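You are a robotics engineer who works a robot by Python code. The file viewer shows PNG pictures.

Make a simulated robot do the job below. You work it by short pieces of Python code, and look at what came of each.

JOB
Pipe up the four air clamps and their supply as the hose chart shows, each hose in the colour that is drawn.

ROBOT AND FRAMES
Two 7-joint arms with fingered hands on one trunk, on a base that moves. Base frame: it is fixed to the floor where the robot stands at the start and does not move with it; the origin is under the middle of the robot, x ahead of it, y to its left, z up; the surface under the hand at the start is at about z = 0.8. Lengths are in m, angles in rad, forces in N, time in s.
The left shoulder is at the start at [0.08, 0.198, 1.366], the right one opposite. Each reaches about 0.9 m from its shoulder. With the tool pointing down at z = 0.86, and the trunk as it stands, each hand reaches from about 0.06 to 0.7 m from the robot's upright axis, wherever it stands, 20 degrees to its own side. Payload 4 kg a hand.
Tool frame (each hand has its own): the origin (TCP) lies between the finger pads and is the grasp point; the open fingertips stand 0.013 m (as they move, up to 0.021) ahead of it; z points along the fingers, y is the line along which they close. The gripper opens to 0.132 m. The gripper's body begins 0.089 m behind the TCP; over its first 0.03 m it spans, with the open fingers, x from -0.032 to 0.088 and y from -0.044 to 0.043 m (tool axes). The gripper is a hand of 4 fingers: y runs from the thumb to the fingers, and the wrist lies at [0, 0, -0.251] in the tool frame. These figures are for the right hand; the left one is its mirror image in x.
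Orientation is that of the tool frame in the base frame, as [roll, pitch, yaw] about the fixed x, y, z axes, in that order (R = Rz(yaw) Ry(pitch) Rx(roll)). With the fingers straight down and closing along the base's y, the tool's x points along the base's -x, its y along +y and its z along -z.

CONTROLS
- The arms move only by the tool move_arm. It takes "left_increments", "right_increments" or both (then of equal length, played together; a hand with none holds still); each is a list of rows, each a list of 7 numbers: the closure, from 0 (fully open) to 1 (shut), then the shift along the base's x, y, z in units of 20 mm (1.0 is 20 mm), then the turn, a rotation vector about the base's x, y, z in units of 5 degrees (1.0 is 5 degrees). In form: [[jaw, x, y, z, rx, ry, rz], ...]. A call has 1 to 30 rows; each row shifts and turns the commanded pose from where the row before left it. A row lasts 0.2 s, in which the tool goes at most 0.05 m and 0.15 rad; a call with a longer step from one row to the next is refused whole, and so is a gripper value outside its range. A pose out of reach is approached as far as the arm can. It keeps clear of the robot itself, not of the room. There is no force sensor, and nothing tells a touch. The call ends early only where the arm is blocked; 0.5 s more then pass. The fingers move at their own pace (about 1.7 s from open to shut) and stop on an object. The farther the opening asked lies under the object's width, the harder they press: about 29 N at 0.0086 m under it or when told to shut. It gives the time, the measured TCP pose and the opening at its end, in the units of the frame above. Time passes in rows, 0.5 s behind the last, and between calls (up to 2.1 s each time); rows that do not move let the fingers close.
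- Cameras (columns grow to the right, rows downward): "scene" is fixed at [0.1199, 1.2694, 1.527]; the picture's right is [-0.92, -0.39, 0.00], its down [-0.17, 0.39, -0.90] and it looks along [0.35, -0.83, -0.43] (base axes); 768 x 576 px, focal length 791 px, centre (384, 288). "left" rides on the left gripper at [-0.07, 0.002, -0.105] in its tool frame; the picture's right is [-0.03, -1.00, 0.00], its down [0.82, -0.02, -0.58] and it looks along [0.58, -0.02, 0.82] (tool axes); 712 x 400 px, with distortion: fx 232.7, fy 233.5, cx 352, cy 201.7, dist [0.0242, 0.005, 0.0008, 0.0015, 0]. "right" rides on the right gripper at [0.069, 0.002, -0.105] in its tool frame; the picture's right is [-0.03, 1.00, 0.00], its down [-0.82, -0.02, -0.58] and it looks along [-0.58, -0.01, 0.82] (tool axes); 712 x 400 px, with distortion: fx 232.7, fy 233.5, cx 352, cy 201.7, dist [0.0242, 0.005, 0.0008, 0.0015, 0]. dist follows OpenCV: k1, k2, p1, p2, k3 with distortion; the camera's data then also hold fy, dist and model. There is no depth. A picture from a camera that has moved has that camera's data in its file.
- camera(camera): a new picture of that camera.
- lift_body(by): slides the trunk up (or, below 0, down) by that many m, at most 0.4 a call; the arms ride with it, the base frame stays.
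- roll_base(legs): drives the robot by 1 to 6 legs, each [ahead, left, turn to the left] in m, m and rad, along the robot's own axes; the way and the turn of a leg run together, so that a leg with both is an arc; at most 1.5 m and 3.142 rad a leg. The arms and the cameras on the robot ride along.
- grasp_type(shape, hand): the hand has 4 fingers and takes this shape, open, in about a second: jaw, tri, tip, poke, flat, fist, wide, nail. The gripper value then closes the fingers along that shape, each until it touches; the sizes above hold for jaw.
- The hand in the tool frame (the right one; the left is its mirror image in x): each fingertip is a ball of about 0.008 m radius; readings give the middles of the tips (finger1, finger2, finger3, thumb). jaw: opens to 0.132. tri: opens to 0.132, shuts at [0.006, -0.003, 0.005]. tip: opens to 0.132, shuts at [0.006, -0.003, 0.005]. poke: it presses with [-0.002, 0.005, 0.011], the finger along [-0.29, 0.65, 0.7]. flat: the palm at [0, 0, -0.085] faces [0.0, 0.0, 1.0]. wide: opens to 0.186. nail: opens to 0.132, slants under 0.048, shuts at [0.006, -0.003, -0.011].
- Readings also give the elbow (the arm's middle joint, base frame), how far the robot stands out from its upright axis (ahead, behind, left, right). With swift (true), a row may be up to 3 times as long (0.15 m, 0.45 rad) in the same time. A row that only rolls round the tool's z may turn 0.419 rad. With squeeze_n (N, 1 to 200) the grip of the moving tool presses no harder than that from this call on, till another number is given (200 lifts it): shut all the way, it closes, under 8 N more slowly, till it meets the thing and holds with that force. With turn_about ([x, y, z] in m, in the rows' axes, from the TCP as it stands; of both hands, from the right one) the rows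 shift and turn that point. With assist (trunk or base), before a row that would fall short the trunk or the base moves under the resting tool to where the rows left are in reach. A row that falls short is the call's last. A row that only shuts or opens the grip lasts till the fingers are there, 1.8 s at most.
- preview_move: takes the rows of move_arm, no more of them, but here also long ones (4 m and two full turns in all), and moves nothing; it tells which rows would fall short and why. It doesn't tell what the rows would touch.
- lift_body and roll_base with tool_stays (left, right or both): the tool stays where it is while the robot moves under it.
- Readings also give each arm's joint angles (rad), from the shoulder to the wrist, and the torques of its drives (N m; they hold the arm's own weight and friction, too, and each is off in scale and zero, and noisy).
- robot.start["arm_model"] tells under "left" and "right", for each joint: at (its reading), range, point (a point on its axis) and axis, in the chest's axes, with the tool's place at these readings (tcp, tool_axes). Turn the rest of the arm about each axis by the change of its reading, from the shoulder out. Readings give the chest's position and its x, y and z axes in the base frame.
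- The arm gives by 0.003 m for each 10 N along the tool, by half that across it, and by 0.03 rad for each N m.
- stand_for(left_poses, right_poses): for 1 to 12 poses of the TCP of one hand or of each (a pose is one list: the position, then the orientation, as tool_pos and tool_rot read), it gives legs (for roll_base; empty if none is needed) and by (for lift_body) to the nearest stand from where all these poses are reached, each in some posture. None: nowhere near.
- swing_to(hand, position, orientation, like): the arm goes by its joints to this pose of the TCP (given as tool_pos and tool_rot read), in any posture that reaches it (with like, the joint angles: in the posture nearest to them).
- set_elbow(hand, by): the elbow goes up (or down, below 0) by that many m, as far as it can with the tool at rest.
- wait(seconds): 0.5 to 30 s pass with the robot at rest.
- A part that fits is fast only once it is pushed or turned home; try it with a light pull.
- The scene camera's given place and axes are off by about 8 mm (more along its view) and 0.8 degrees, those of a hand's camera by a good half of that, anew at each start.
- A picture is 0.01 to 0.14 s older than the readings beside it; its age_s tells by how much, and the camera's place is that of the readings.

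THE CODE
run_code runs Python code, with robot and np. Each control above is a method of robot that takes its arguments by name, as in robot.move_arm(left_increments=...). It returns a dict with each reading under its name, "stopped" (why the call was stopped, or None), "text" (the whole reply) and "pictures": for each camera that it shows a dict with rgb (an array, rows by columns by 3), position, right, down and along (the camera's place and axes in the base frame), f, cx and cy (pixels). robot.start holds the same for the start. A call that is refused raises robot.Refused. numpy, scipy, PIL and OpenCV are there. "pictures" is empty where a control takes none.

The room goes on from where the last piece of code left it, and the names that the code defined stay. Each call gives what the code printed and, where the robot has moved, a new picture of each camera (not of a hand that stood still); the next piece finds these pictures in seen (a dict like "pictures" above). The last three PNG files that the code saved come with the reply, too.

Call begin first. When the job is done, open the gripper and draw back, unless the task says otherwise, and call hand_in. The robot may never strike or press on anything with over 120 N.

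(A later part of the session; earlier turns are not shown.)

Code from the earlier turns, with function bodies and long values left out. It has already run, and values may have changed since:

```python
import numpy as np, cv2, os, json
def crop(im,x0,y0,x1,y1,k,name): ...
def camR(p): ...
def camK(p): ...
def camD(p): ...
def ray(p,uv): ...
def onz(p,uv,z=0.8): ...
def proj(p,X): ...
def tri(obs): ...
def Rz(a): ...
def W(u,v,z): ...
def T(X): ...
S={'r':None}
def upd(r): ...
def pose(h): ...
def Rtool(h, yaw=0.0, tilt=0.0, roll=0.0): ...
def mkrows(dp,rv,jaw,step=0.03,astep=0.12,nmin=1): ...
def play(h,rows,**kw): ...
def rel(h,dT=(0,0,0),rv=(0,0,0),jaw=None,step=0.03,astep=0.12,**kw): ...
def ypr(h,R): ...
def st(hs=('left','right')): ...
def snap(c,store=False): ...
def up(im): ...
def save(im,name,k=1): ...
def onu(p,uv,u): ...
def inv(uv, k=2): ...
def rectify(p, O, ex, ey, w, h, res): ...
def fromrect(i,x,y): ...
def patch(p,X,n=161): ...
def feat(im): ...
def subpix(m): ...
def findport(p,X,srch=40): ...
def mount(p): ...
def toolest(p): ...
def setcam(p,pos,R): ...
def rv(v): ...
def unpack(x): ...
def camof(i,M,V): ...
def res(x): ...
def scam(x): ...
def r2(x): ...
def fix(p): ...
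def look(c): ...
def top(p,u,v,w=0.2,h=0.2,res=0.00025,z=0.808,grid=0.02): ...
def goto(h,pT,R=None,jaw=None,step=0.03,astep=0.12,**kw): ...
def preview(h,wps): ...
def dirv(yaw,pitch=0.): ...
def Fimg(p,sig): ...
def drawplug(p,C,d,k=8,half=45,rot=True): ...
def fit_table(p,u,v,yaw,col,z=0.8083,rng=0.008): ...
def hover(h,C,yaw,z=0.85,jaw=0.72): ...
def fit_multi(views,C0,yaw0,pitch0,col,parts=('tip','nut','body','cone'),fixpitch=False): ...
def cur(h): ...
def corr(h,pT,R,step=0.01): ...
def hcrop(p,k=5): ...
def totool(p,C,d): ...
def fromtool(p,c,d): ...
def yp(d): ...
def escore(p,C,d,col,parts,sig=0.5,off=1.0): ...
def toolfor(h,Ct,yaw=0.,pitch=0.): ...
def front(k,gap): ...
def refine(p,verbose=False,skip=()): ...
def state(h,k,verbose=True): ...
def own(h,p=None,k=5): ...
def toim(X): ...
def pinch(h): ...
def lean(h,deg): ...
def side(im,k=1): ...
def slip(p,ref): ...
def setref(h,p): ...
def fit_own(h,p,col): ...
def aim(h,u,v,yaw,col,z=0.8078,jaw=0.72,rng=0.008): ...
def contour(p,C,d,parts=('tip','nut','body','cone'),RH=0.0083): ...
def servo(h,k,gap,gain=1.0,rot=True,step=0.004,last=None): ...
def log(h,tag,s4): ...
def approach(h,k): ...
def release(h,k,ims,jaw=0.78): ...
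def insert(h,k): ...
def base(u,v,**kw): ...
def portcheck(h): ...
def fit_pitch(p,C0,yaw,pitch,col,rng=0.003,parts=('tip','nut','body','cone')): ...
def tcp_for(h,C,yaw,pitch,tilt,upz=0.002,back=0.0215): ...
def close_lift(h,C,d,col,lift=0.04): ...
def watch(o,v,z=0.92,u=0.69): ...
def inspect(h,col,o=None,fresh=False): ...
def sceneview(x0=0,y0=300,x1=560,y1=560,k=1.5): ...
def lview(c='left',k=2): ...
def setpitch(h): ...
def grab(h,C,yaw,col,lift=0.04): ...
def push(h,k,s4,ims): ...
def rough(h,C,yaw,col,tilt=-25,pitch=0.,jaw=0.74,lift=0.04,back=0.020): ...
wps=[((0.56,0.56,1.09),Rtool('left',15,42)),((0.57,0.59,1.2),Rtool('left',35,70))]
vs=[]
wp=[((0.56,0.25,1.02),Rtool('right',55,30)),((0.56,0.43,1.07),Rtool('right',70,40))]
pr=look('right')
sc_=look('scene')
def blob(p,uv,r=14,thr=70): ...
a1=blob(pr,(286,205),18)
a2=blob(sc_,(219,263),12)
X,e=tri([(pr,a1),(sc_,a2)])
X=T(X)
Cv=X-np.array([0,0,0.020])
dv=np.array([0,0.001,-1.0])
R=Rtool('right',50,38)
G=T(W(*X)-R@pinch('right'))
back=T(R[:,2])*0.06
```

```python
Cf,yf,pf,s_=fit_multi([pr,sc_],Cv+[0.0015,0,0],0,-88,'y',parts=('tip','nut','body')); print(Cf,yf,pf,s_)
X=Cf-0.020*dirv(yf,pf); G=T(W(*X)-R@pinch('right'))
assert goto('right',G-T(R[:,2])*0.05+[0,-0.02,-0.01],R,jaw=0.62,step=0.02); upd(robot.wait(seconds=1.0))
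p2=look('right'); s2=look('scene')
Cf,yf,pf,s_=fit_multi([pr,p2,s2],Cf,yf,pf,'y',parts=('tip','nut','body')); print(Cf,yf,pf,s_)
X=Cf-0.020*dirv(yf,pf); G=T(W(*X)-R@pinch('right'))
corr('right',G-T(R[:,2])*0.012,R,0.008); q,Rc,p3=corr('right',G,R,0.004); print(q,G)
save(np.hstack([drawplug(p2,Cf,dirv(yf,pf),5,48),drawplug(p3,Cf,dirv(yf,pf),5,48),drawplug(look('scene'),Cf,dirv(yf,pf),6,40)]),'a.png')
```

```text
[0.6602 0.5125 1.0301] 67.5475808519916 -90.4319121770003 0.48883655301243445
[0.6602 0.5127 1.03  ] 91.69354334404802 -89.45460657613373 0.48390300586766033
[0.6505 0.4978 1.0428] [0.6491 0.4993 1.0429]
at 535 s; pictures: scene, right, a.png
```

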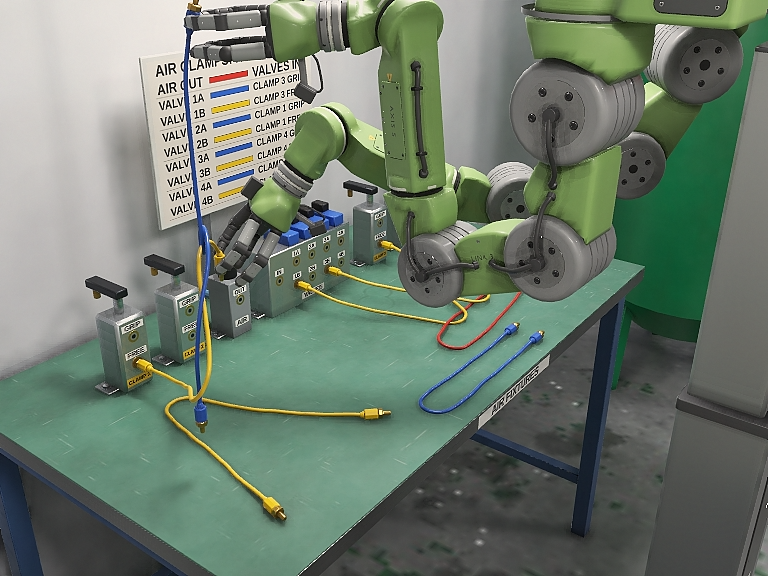

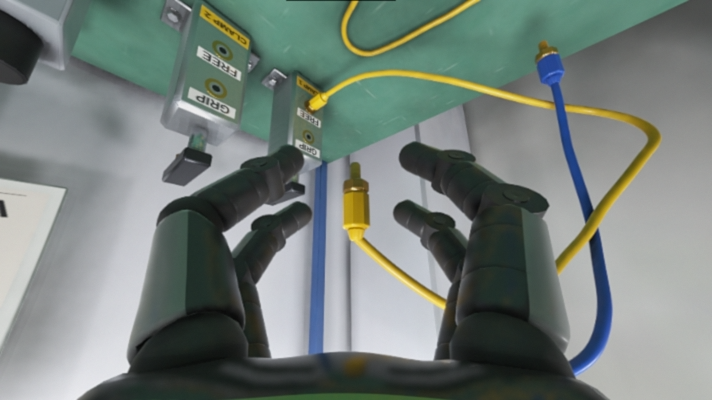

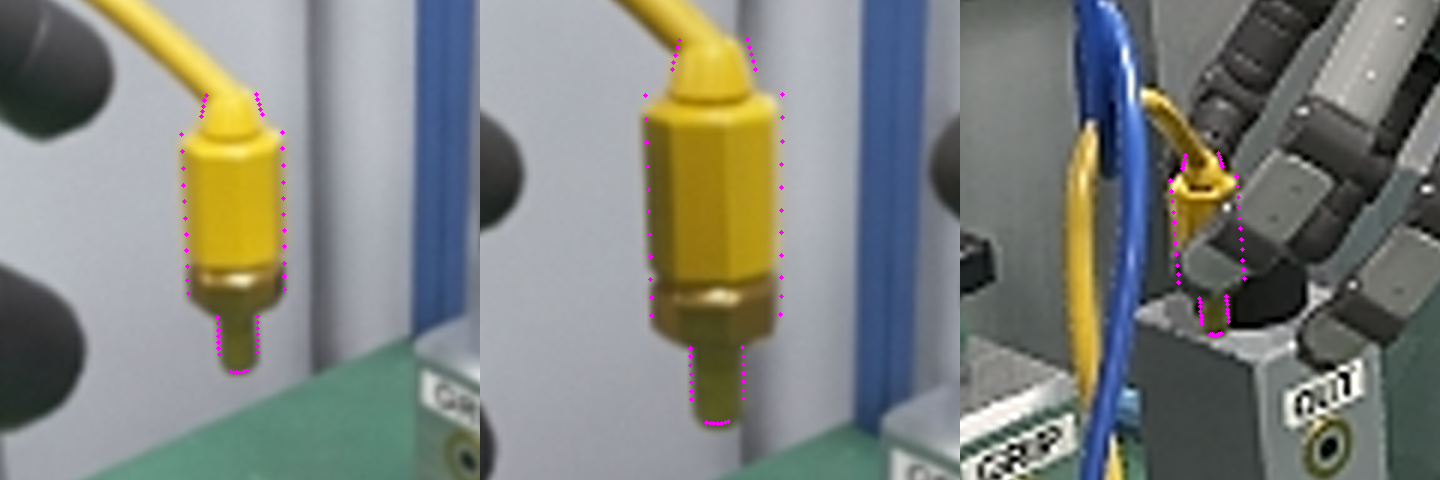

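```python
rel('right',jaw=0.86); rel('right',jaw=1.0); upd(robot.wait(seconds=0.5)); print(S['r']['right_fingertips'])
vs=[]
assert goto('right',(0.65,0.44,0.98),Rtool('right',45,25),step=0.01,astep=0.05); vs.append(sceneview(90,150,400,470,1.5))
assert goto('right',(0.65,0.35,0.94),Rtool('right',45,15),step=0.01,astep=0.05); vs.append(sceneview(90,150,400,470,1.5))
assert goto('left',(0.56,0.53,1.45),Rtool('left',30,85),step=0.01); vs.append(sceneview(90,150,400,470,1.5))
save(np.hstack(vs),'a.png')
```

```text
[[0.0185, 0.004, 0.0048], [-0.0182, 0.014, 0.0041], [-0.0179, -0.0117, 0.004], [0.0185, -0.0039, 0.0036]]
at 545 s; pictures: scene, right, left, a.png
```

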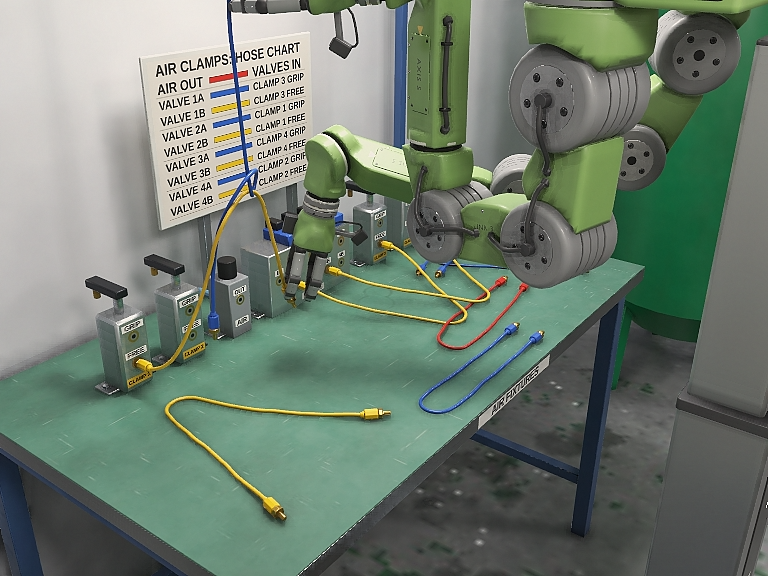

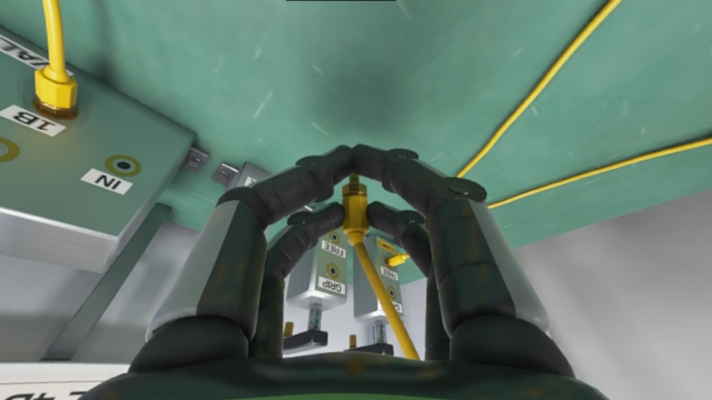

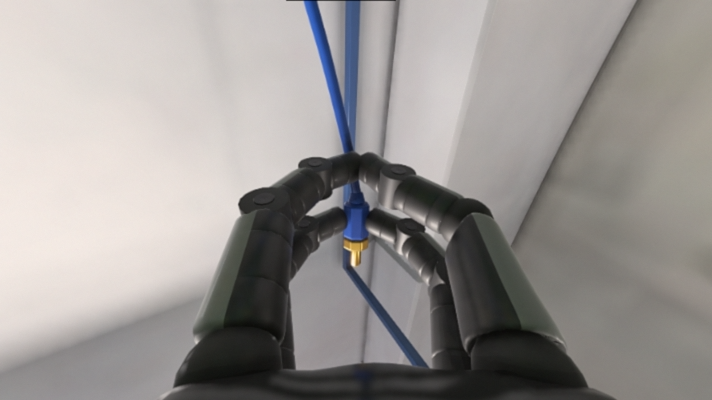

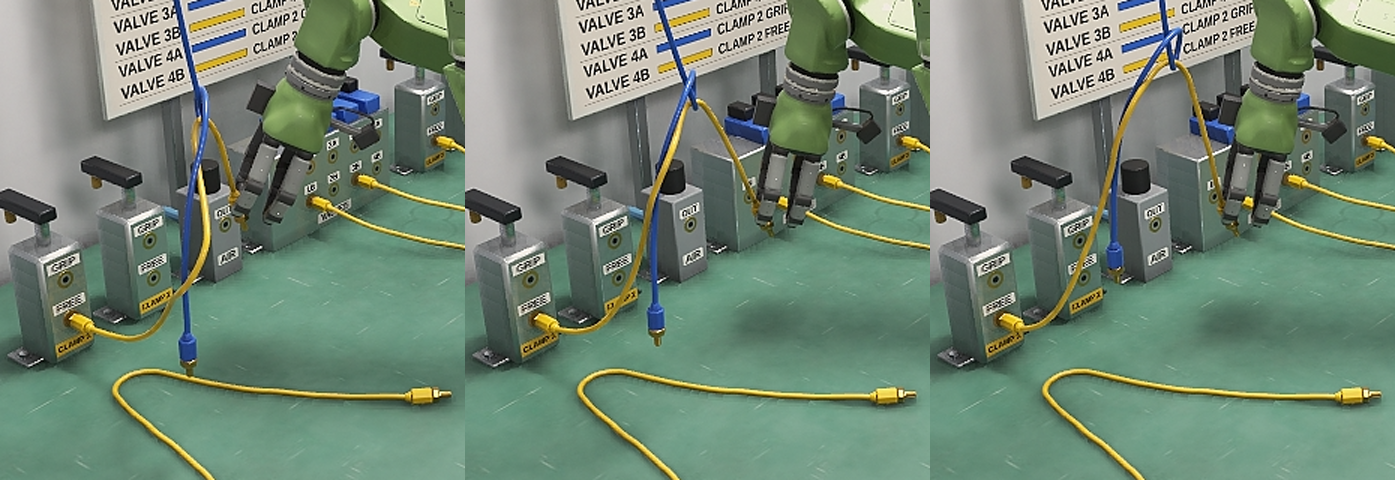

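```python
vs=[]
for pT in [(0.65,0.30,0.91),(0.65,0.27,0.89),(0.65,0.24,0.88)]:
    assert goto('right',pT,Rtool('right',45,15),step=0.006); upd(robot.wait(seconds=0.5)); vs.append(sceneview(110,130,370,410,1.8)); print(S['r']['left_joint torques'],S['r']['right_fingertips'][1:3])
save(np.hstack(vs),'a.png')
```

```text
[0.7, 9.78, 8.83, 2.74, -0.29, -2.83, 0.06] [[-0.0182, 0.014, 0.0041], [-0.0178, -0.0111, 0.0036]]
[0.64, 10.18, 9.19, 2.78, -0.32, -3.1, 0.01] [[-0.0182, 0.014, 0.0041], [-0.0174, -0.0093, 0.0046]]
[0.88, 10.6, 9.56, 3.22, -0.42, -3.48, 0.05] [[-0.0182, 0.014, 0.0041], [-0.0174, -0.0093, 0.0046]]
at 555 s; pictures: scene, right, a.png
```

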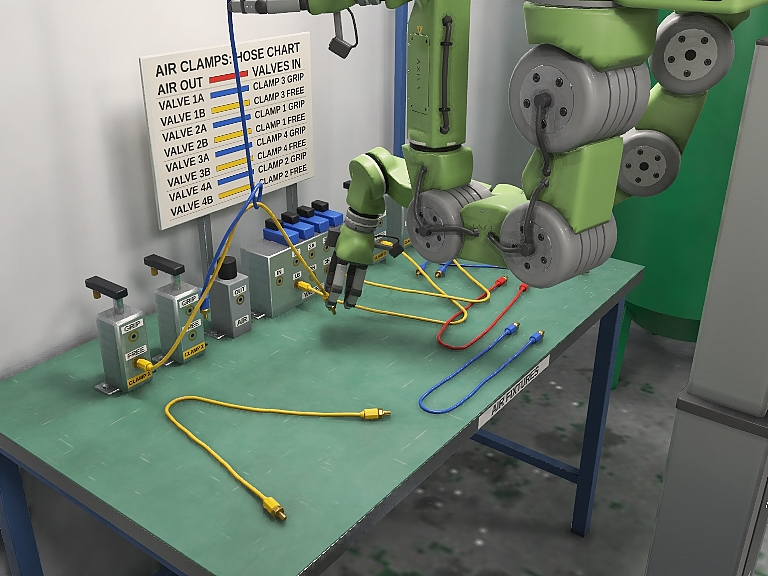

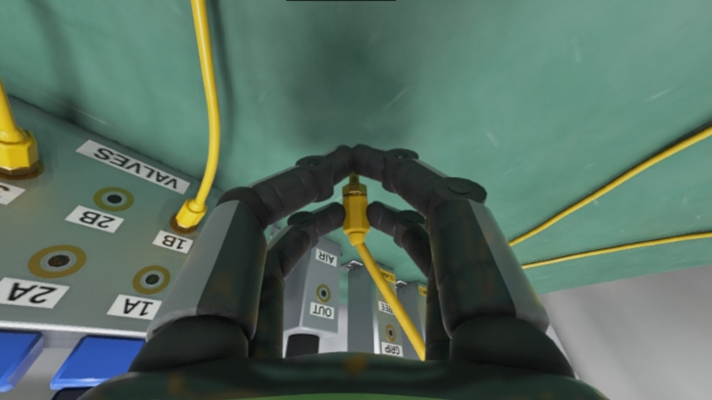

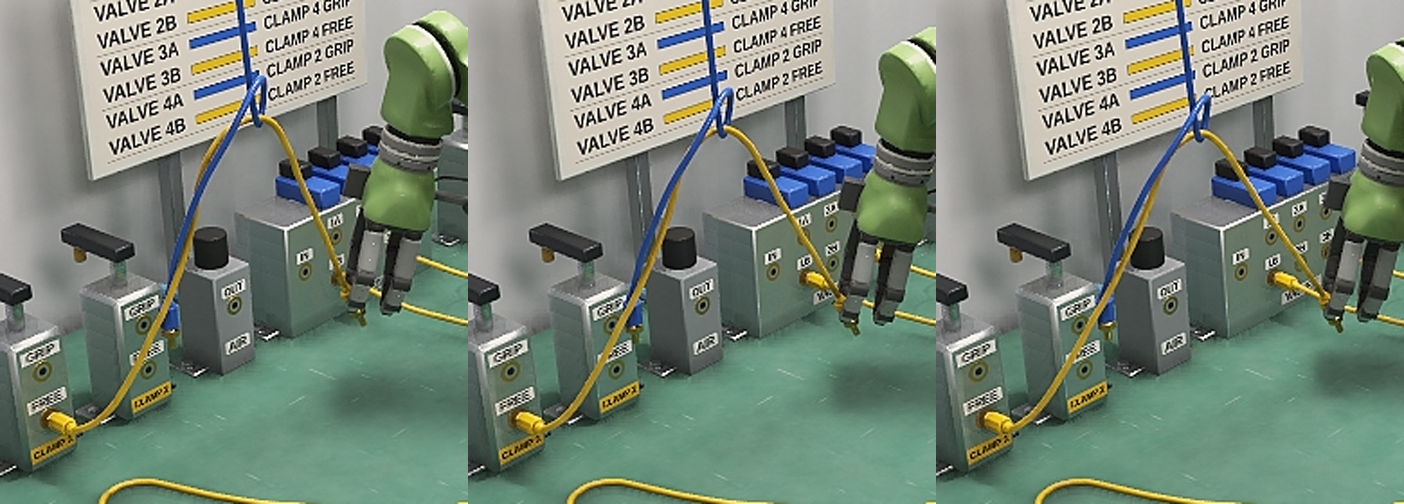

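```python
vs=[]
for i in range(6):
    rel('left',(0,0,0.015),step=0.005); upd(robot.wait(seconds=0.5)); tq=S['r']['left_joint torques']; print(tq,S['r']['right_fingertips'][1:3])
    vs.append(sceneview(110,100,370,410,1.8))
    if tq[5]<-4.3: break
save(np.hstack([vs[0],vs[len(vs)//2],vs[-1]]),'a.png')
```

```text
[0.74, 11.54, 9.77, 3.22, -0.4, -3.76, 0.08] [[-0.0182, 0.014, 0.0041], [-0.0174, -0.0093, 0.0046]]
[0.94, 11.57, 9.8, 3.18, -0.29, -3.78, 0.07] [[-0.0182, 0.014, 0.0041], [-0.0174, -0.0093, 0.0046]]
[0.93, 12.63, 10.16, 3.38, -0.28, -4.05, 0.05] [[-0.0175, 0.0143, 0.0041], [-0.0174, -0.0093, 0.0046]]
[1.03, 12.9, 10.5, 3.25, -0.22, -4.16, 0.05] [[-0.0184, 0.0146, 0.0045], [-0.0174, -0.0093, 0.0046]]
[0.87, 13.71, 10.37, 3.29, -0.11, -4.3, 0.09] [[-0.0184, 0.0146, 0.0045], [-0.0174, -0.0093, 0.0046]]
[0.82, 14.75, 10.71, 3.49, -0.09, -4.84, 0.1] [[-0.0184, 0.0146, 0.0045], [-0.0174, -0.0093, 0.0046]]
at 565 s; pictures: scene, left, a.png
```

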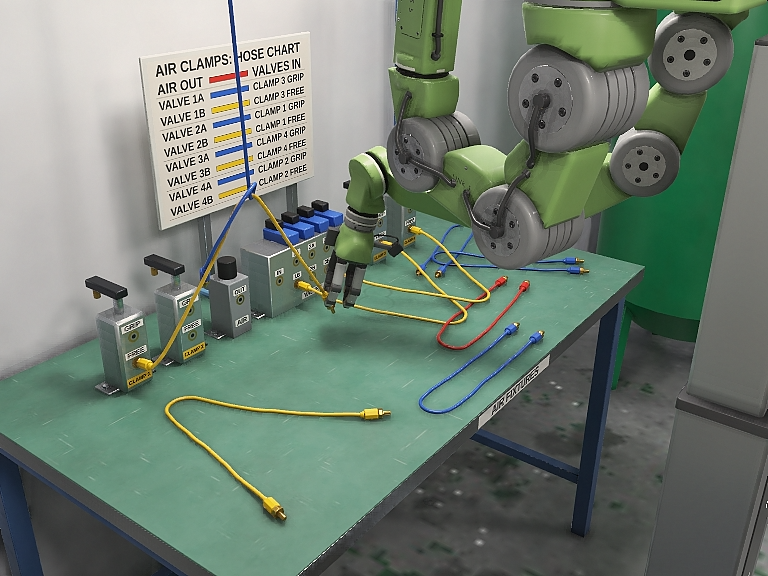

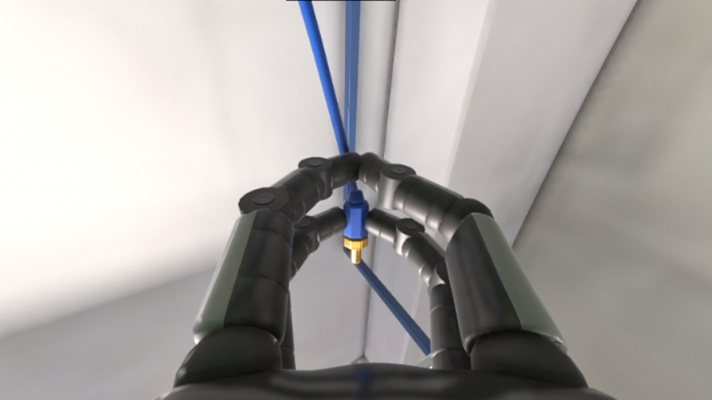

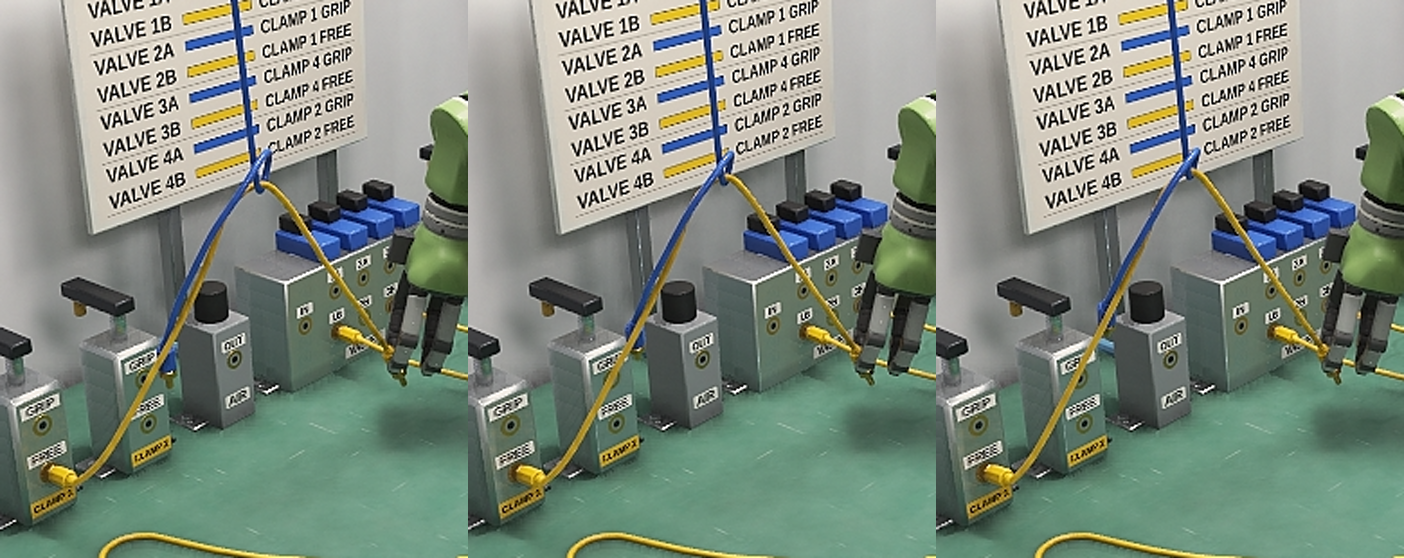

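```python
v0=sceneview(170,140,320,320,3)
print('taut',S['r']['left_joint torques'])
assert goto('right',(0.65,0.33,0.93),Rtool('right',45,15),step=0.008); upd(robot.wait(seconds=1.5)); print('slack',S['r']['left_joint torques'])
save(np.hstack([v0,sceneview(170,140,320,320,3)]),'a.png'); st()
```

```text
taut [0.82, 14.75, 10.71, 3.49, -0.09, -4.84, 0.1]
slack [0.31, 10.14, 6.96, 1.14, 0.23, -1.64, 0.05]
left T [0.562  0.5312 1.5412] yaw,tilt,roll [29.6 84.7  0.1] w 0.0025 q [-0.22, 0.318, 1.347, 1.592, 1.644, 2.171, 0.733]
right T [0.6492 0.3288 0.9259] yaw,tilt,roll [44.7 14.4  0.3] w 0.0048 q [-0.436, 0.389, 0.511, 0.909, 2.613, 1.911, 0.632]
base [0.051  0.2517] 0.8 chest z 1.3644 t 570.1
at 570 s; pictures: scene, right, a.png
```

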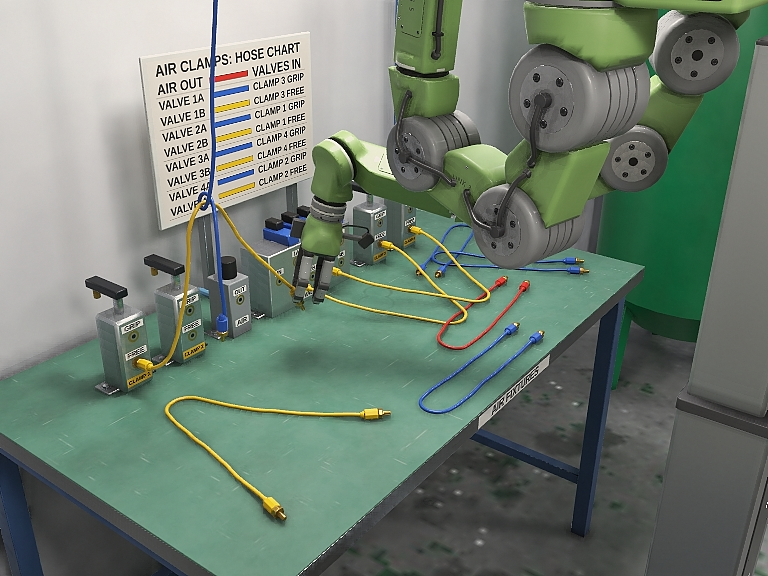

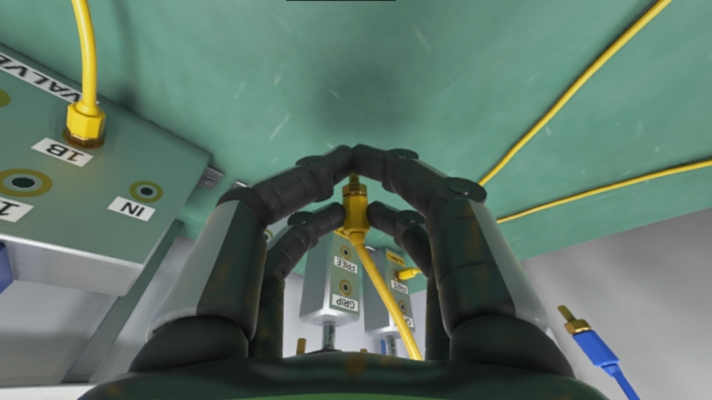

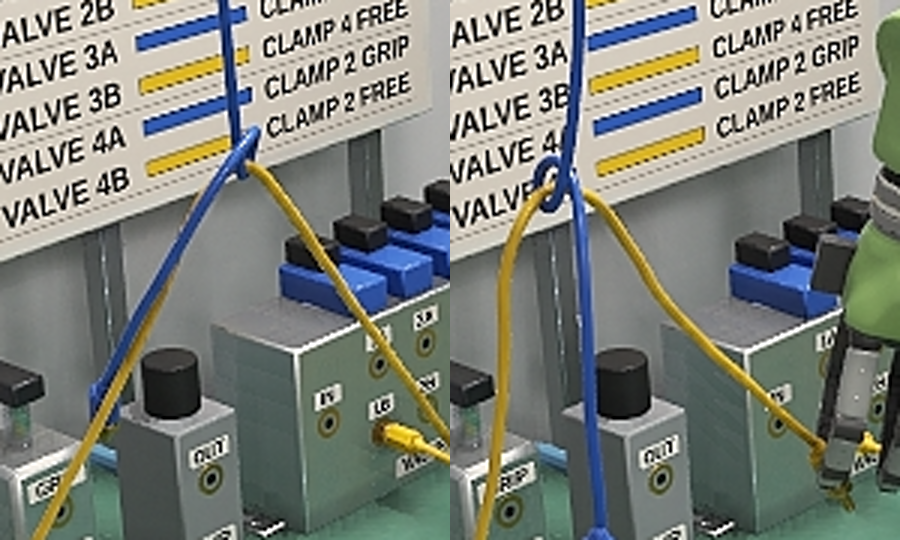

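```python
assert goto('left',(0.56,0.53,1.46),Rtool('left',30,85),step=0.01)
wp=[((0.56,0.38,0.98),Rtool('right',50,30)),((0.50,0.42,1.02),Rtool('right',55,42))]
preview('right',wp)
for pT,R in wp: assert goto('right',pT,R,step=0.012,astep=0.06)
upd(robot.wait(seconds=2.0)); pr=look('right'); sc_=look('scene')
save(np.hstack([side(sc_['rgb'][190:310,160:280],5),up(side(pr['rgb'][200:350,280:430],4))]),'a.png'); st()
```

```text
2 every row is in reach
right fingertips at the last pose, as now bent (base frame): [[0.579, 0.276, 1.005], [0.593, 0.3, 1.029], [0.609, 0.281, 1.029], [0.584, 0.268, 1.006]]
left T [0.5588 0.5287 1.461 ] yaw,tilt,roll [29.9 85.3  0.2] w 0.0025 q [-0.237, 0.079, 1.166, 1.906, 1.707, 2.039, 0.88]
right T [0.5017 0.4187 1.0174] yaw,tilt,roll [55.5 41.7  0.2] w 0.0048 q [-0.677, -0.206, 0.698, 1.655, 2.798, 1.728, 0.808]
base [0.051  0.2517] 0.8 chest z 1.366 t 582.1
at 582 s; pictures: scene, right, left, a.png
```

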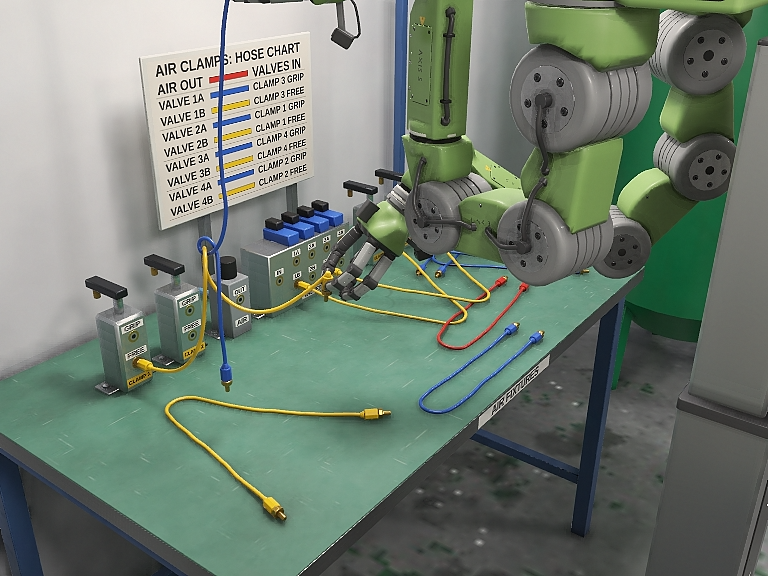

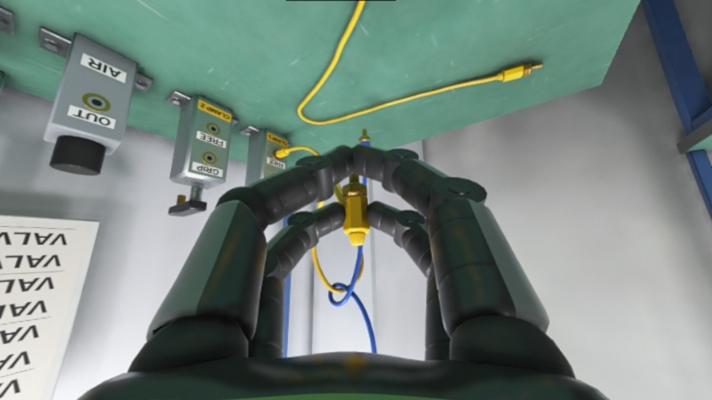

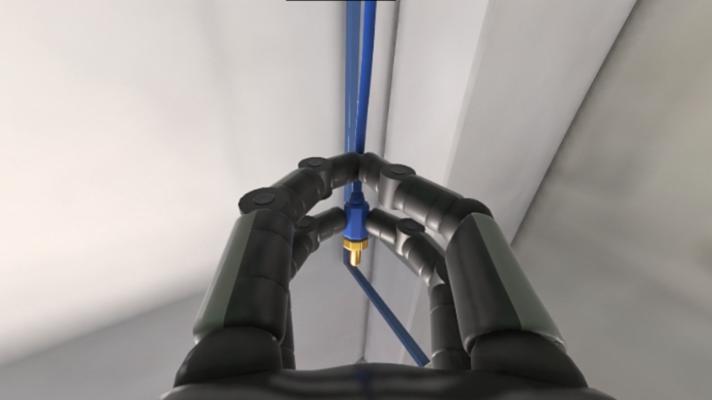

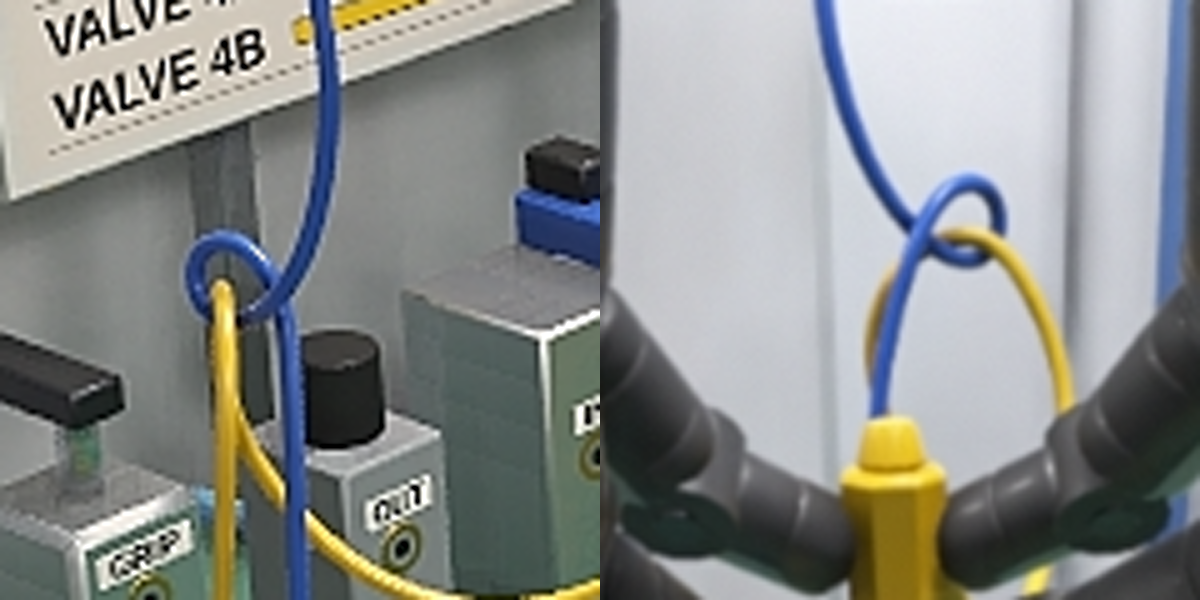

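```python
assert goto('right',(0.58,0.33,0.96),Rtool('right',45,15),step=0.012,astep=0.06)
assert goto('left',(0.50,0.50,1.38),Rtool('left',30,85),step=0.008)
assert goto('right',(0.64,0.27,0.90),Rtool('right',45,0),step=0.012,astep=0.06)
vs=[sceneview(110,200,400,480,1.6)]
assert goto('left',(0.53,0.49,1.32),Rtool('left',30,80),step=0.008); vs.append(sceneview(110,200,400,480,1.6))
assert goto('left',(0.59,0.49,1.25),Rtool('left',25,70),step=0.008); vs.append(sceneview(110,200,400,480,1.6))
save(np.hstack(vs),'a.png'); st()
```

```text
left T [0.593  0.4878 1.2492] yaw,tilt,roll [24.9 69.8  0. ] w 0.0025 q [-0.262, -0.178, 0.74, 2.126, 1.895, 1.899, 1.243]
right T [0.6423 0.2699 0.9006] yaw,tilt,roll [45.  -0.3  0.1] w 0.0048 q [-0.386, 0.532, 0.445, 0.695, 2.443, 2.063, 0.487]
base [0.051  0.2517] 0.8 chest z 1.3665 t 595.2
at 595 s; pictures: scene, right, left, a.png
```

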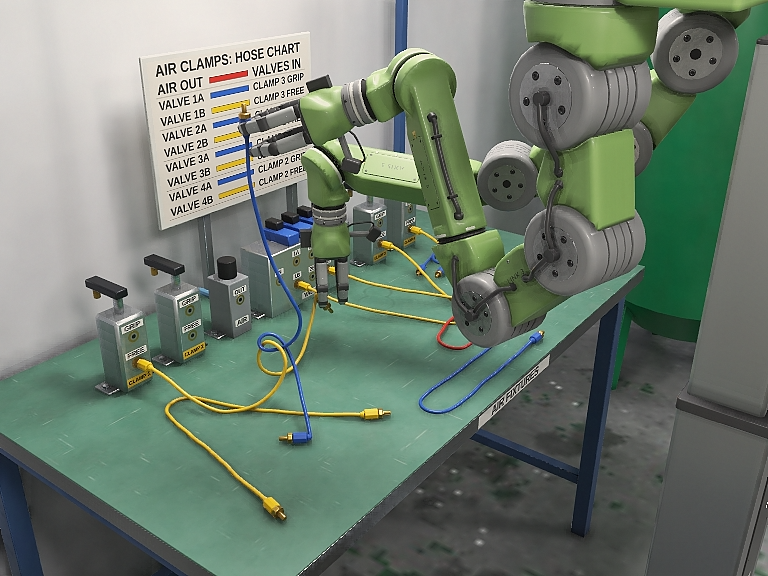

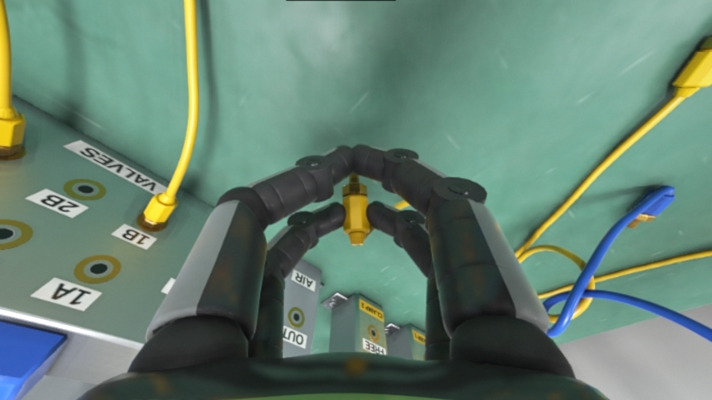

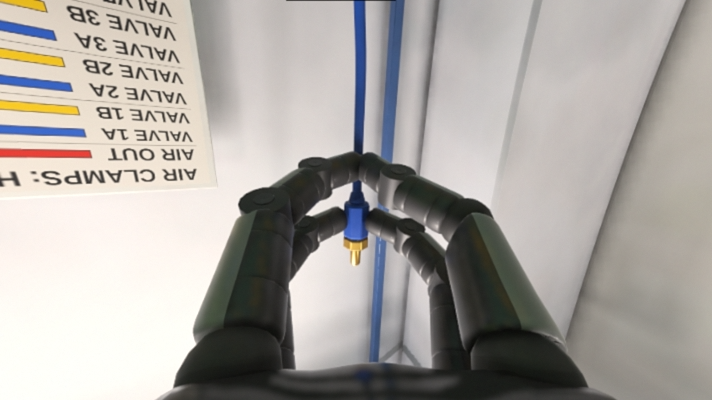

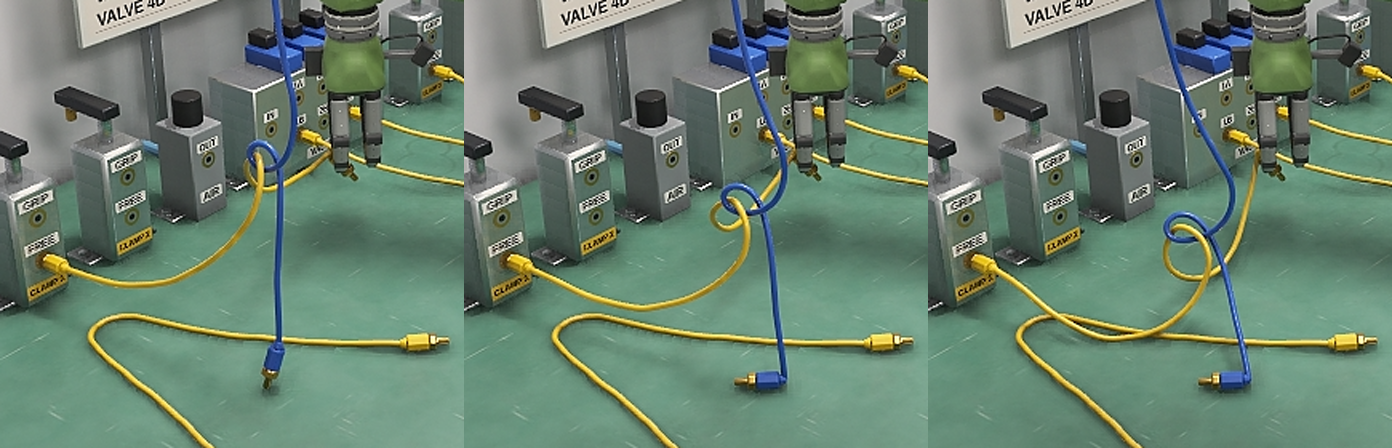

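```python
assert goto('right',(0.65,0.17,0.90),Rtool('right',45,0),step=0.008); vs=[sceneview(110,200,420,480,1.5)]
assert goto('left',(0.50,0.52,1.17),Rtool('left',25,50),step=0.008,astep=0.05); vs.append(sceneview(110,200,420,480,1.5))
assert goto('right',(0.65,0.11,0.90),Rtool('right',45,0),step=0.008); vs.append(sceneview(110,200,420,480,1.5))
save(np.hstack(vs),'a.png'); st()
```

```text
left T [0.4984 0.5226 1.1684] yaw,tilt,roll [25.2 50.1  0.3] w 0.0025 q [-0.073, -0.492, 0.892, 2.255, 1.904, 2.302, 0.958]
right T [0.6483 0.1106 0.8987] yaw,tilt,roll [45.   0.2  0.1] w 0.0048 q [-0.091, 0.335, 0.6, 0.801, 2.398, 2.152, 0.141]
base [0.051  0.2517] 0.8 chest z 1.3661 t 604.3
at 604 s; pictures: scene, right, left, a.png
```

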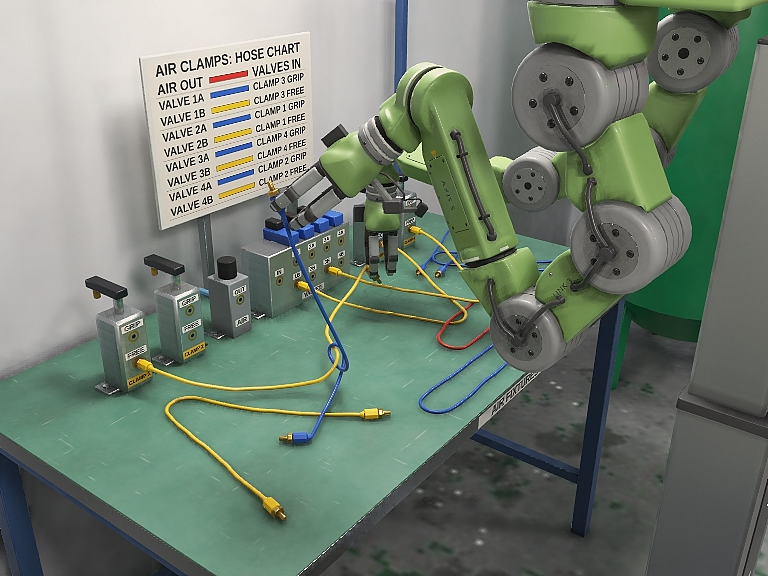

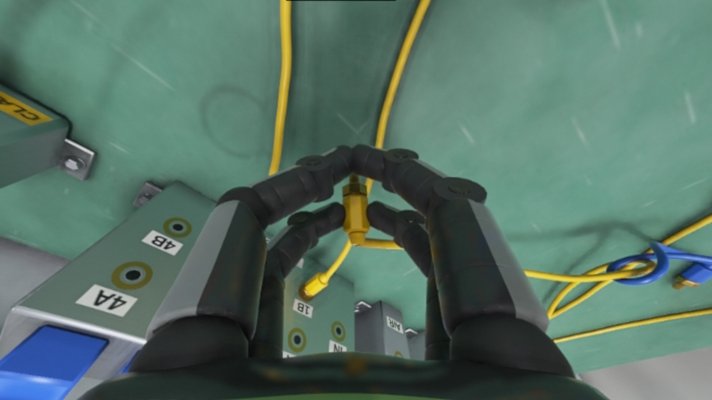

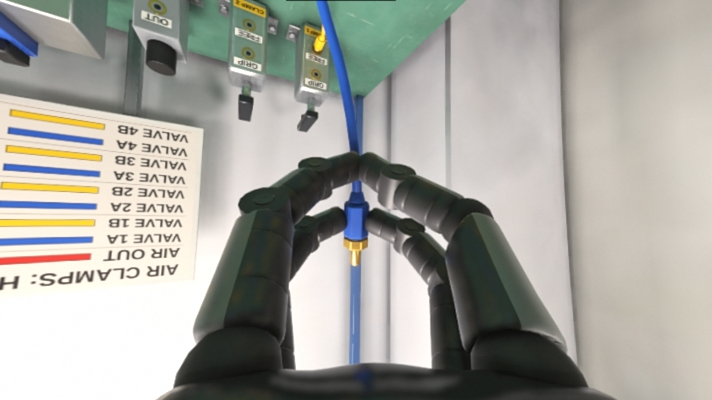

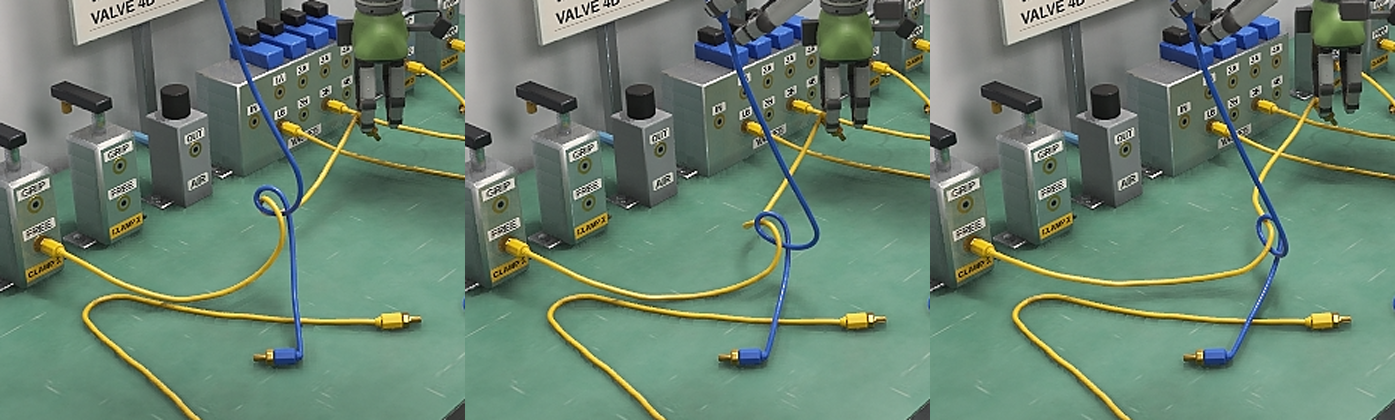

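```python
vs=[]
wp=[((0.48,0.62,1.06),Rtool('left',45,25)),((0.48,0.70,0.96),Rtool('left',70,0)),((0.52,0.745,0.89),Rtool('left',80,-10))]
preview('left',wp)
for pT,R in wp:
    assert goto('left',pT,R,step=0.008,astep=0.05); vs.append(sceneview(110,220,420,520,1.5))
save(np.hstack(vs),'a.png'); st()
```

```text
5 every row is in reach
left fingertips at the last pose, as now bent (base frame): [[0.69, 0.568, 0.89], [0.712, 0.597, 0.883], [0.69, 0.607, 0.884], [0.682, 0.571, 0.89]]
left T [0.5201 0.7414 0.8905] yaw,tilt,roll [ 79.8 -10.   -0.2] w 0.0025 q [0.688, 0.389, 0.422, 0.918, 2.379, 2.361, 1.407]
right T [0.6501 0.1105 0.8991] yaw,tilt,roll [45.  -0.  -0.3] w 0.0048 q [-0.094, 0.354, 0.525, 0.866, 2.384, 2.162, 0.138]
base [0.051  0.2517] 0.8 chest z 1.3715 t 615.4
at 615 s; pictures: scene, left, a.png
```

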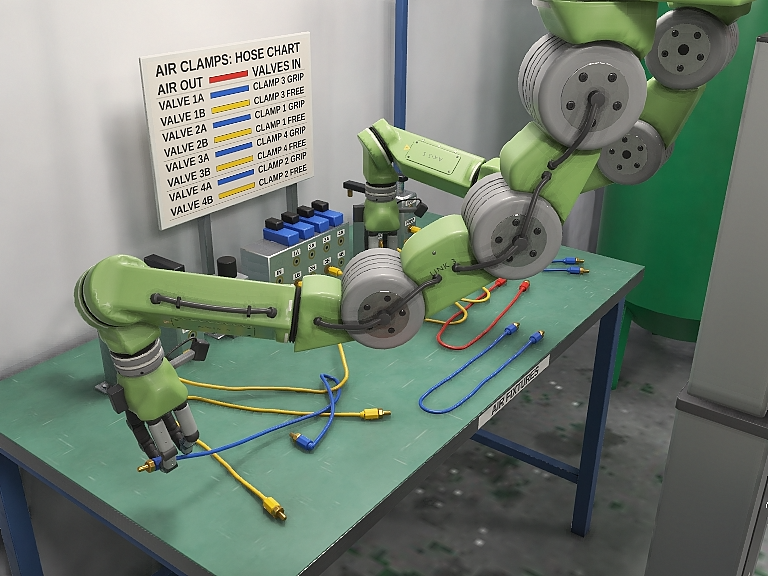

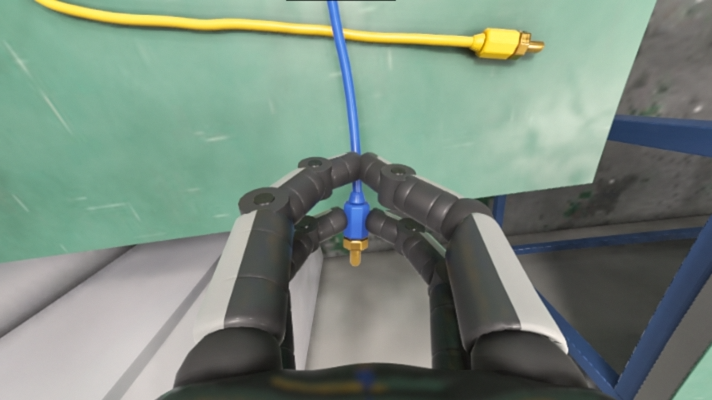

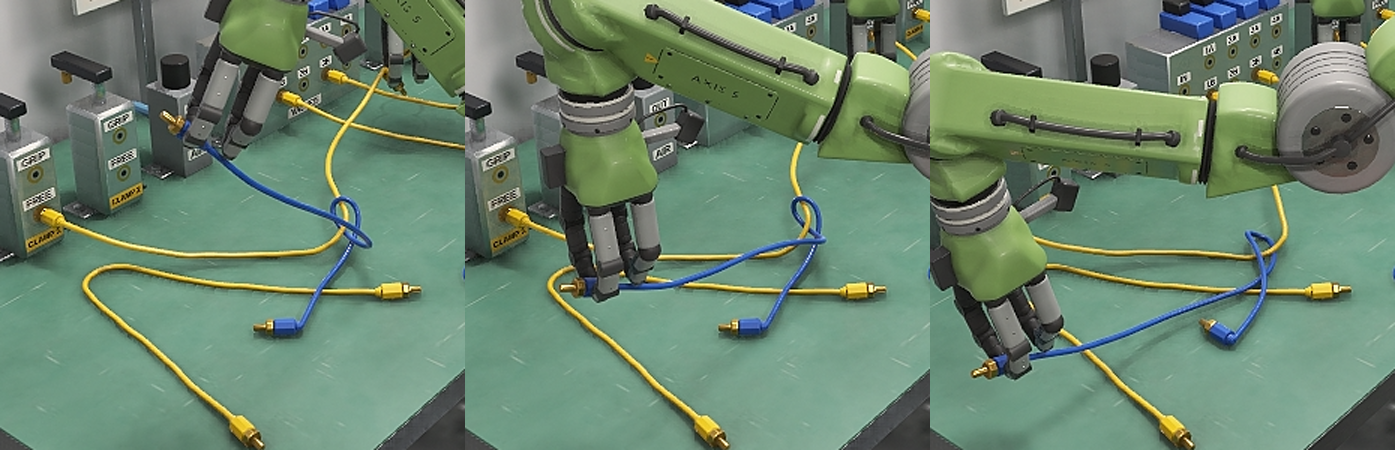

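```python
assert goto('right',(0.59,0.16,0.87),Rtool('right',60,-15),step=0.008,astep=0.05)
assert goto('right',(0.59,0.17,0.838),Rtool('right',60,-25),step=0.005,astep=0.05)
rel('right',jaw=0.6); upd(robot.wait(seconds=0.5)); rel('right',(0,0,0.06),step=0.01)
assert goto('right',(0.52,0.36,0.93),Rtool('right',60,0),jaw=0.0); upd(robot.wait(seconds=0.5))
pr=look('right'); sc_=look('scene')
save(np.hstack([side(sc_['rgb'][355:465,270:380],6),up(side(pr['rgb'][110:275,270:435],4))]),'a.png'); st()
```

```text
left T [0.5201 0.7417 0.8906] yaw,tilt,roll [ 79.8 -10.   -0.2] w 0.0025 q [0.686, 0.387, 0.422, 0.92, 2.377, 2.361, 1.408]
right T [0.5211 0.3651 0.9275] yaw,tilt,roll [59.9 -0.5 -0.3] w 0.1309 q [-0.665, 0.237, 0.639, 0.984, 2.244, 2.372, 0.307]
base [0.051  0.2517] 0.8 chest z 1.3707 t 627.0
at 627 s; pictures: scene, right, a.png
```

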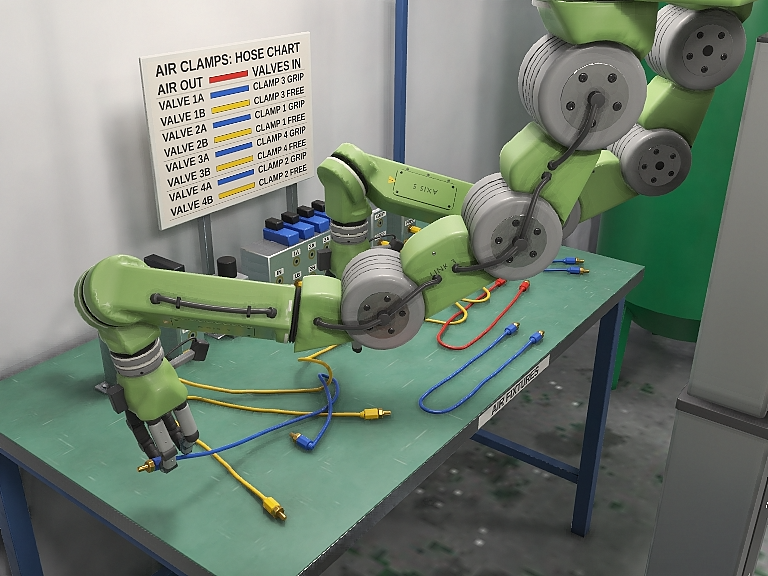

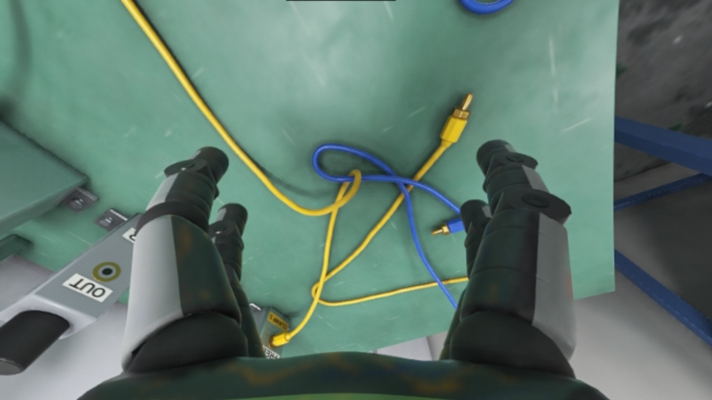

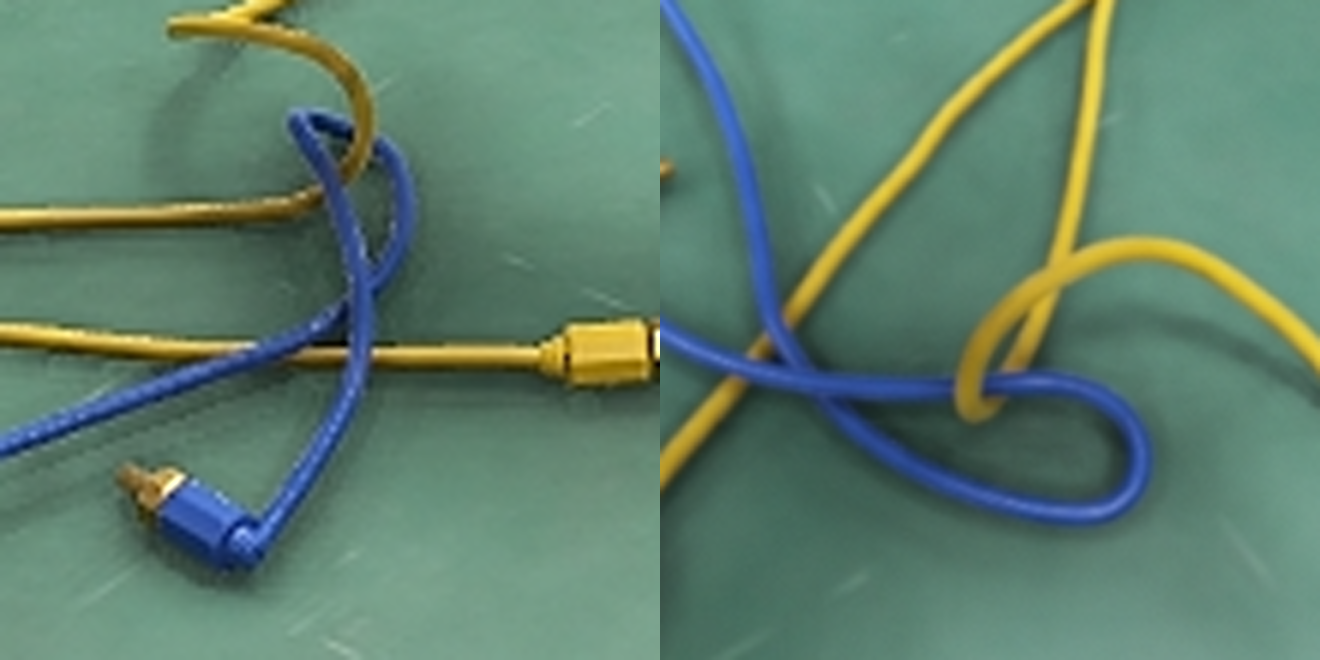

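```python
save(top(pr,0.55,0.42,0.5,0.4,0.0006,z=0.81,grid=0.05),'b.png')
assert goto('right',(0.58,0.19,0.90),Rtool('right',0,0),jaw=0.3); upd(robot.wait(seconds=0.5))
p=look('right'); save(top(p,0.60,0.2,0.24,0.2,0.0004,grid=0.02),'a.png')
```

```text
at 630 s; pictures: scene, right, b.png, a.png
```

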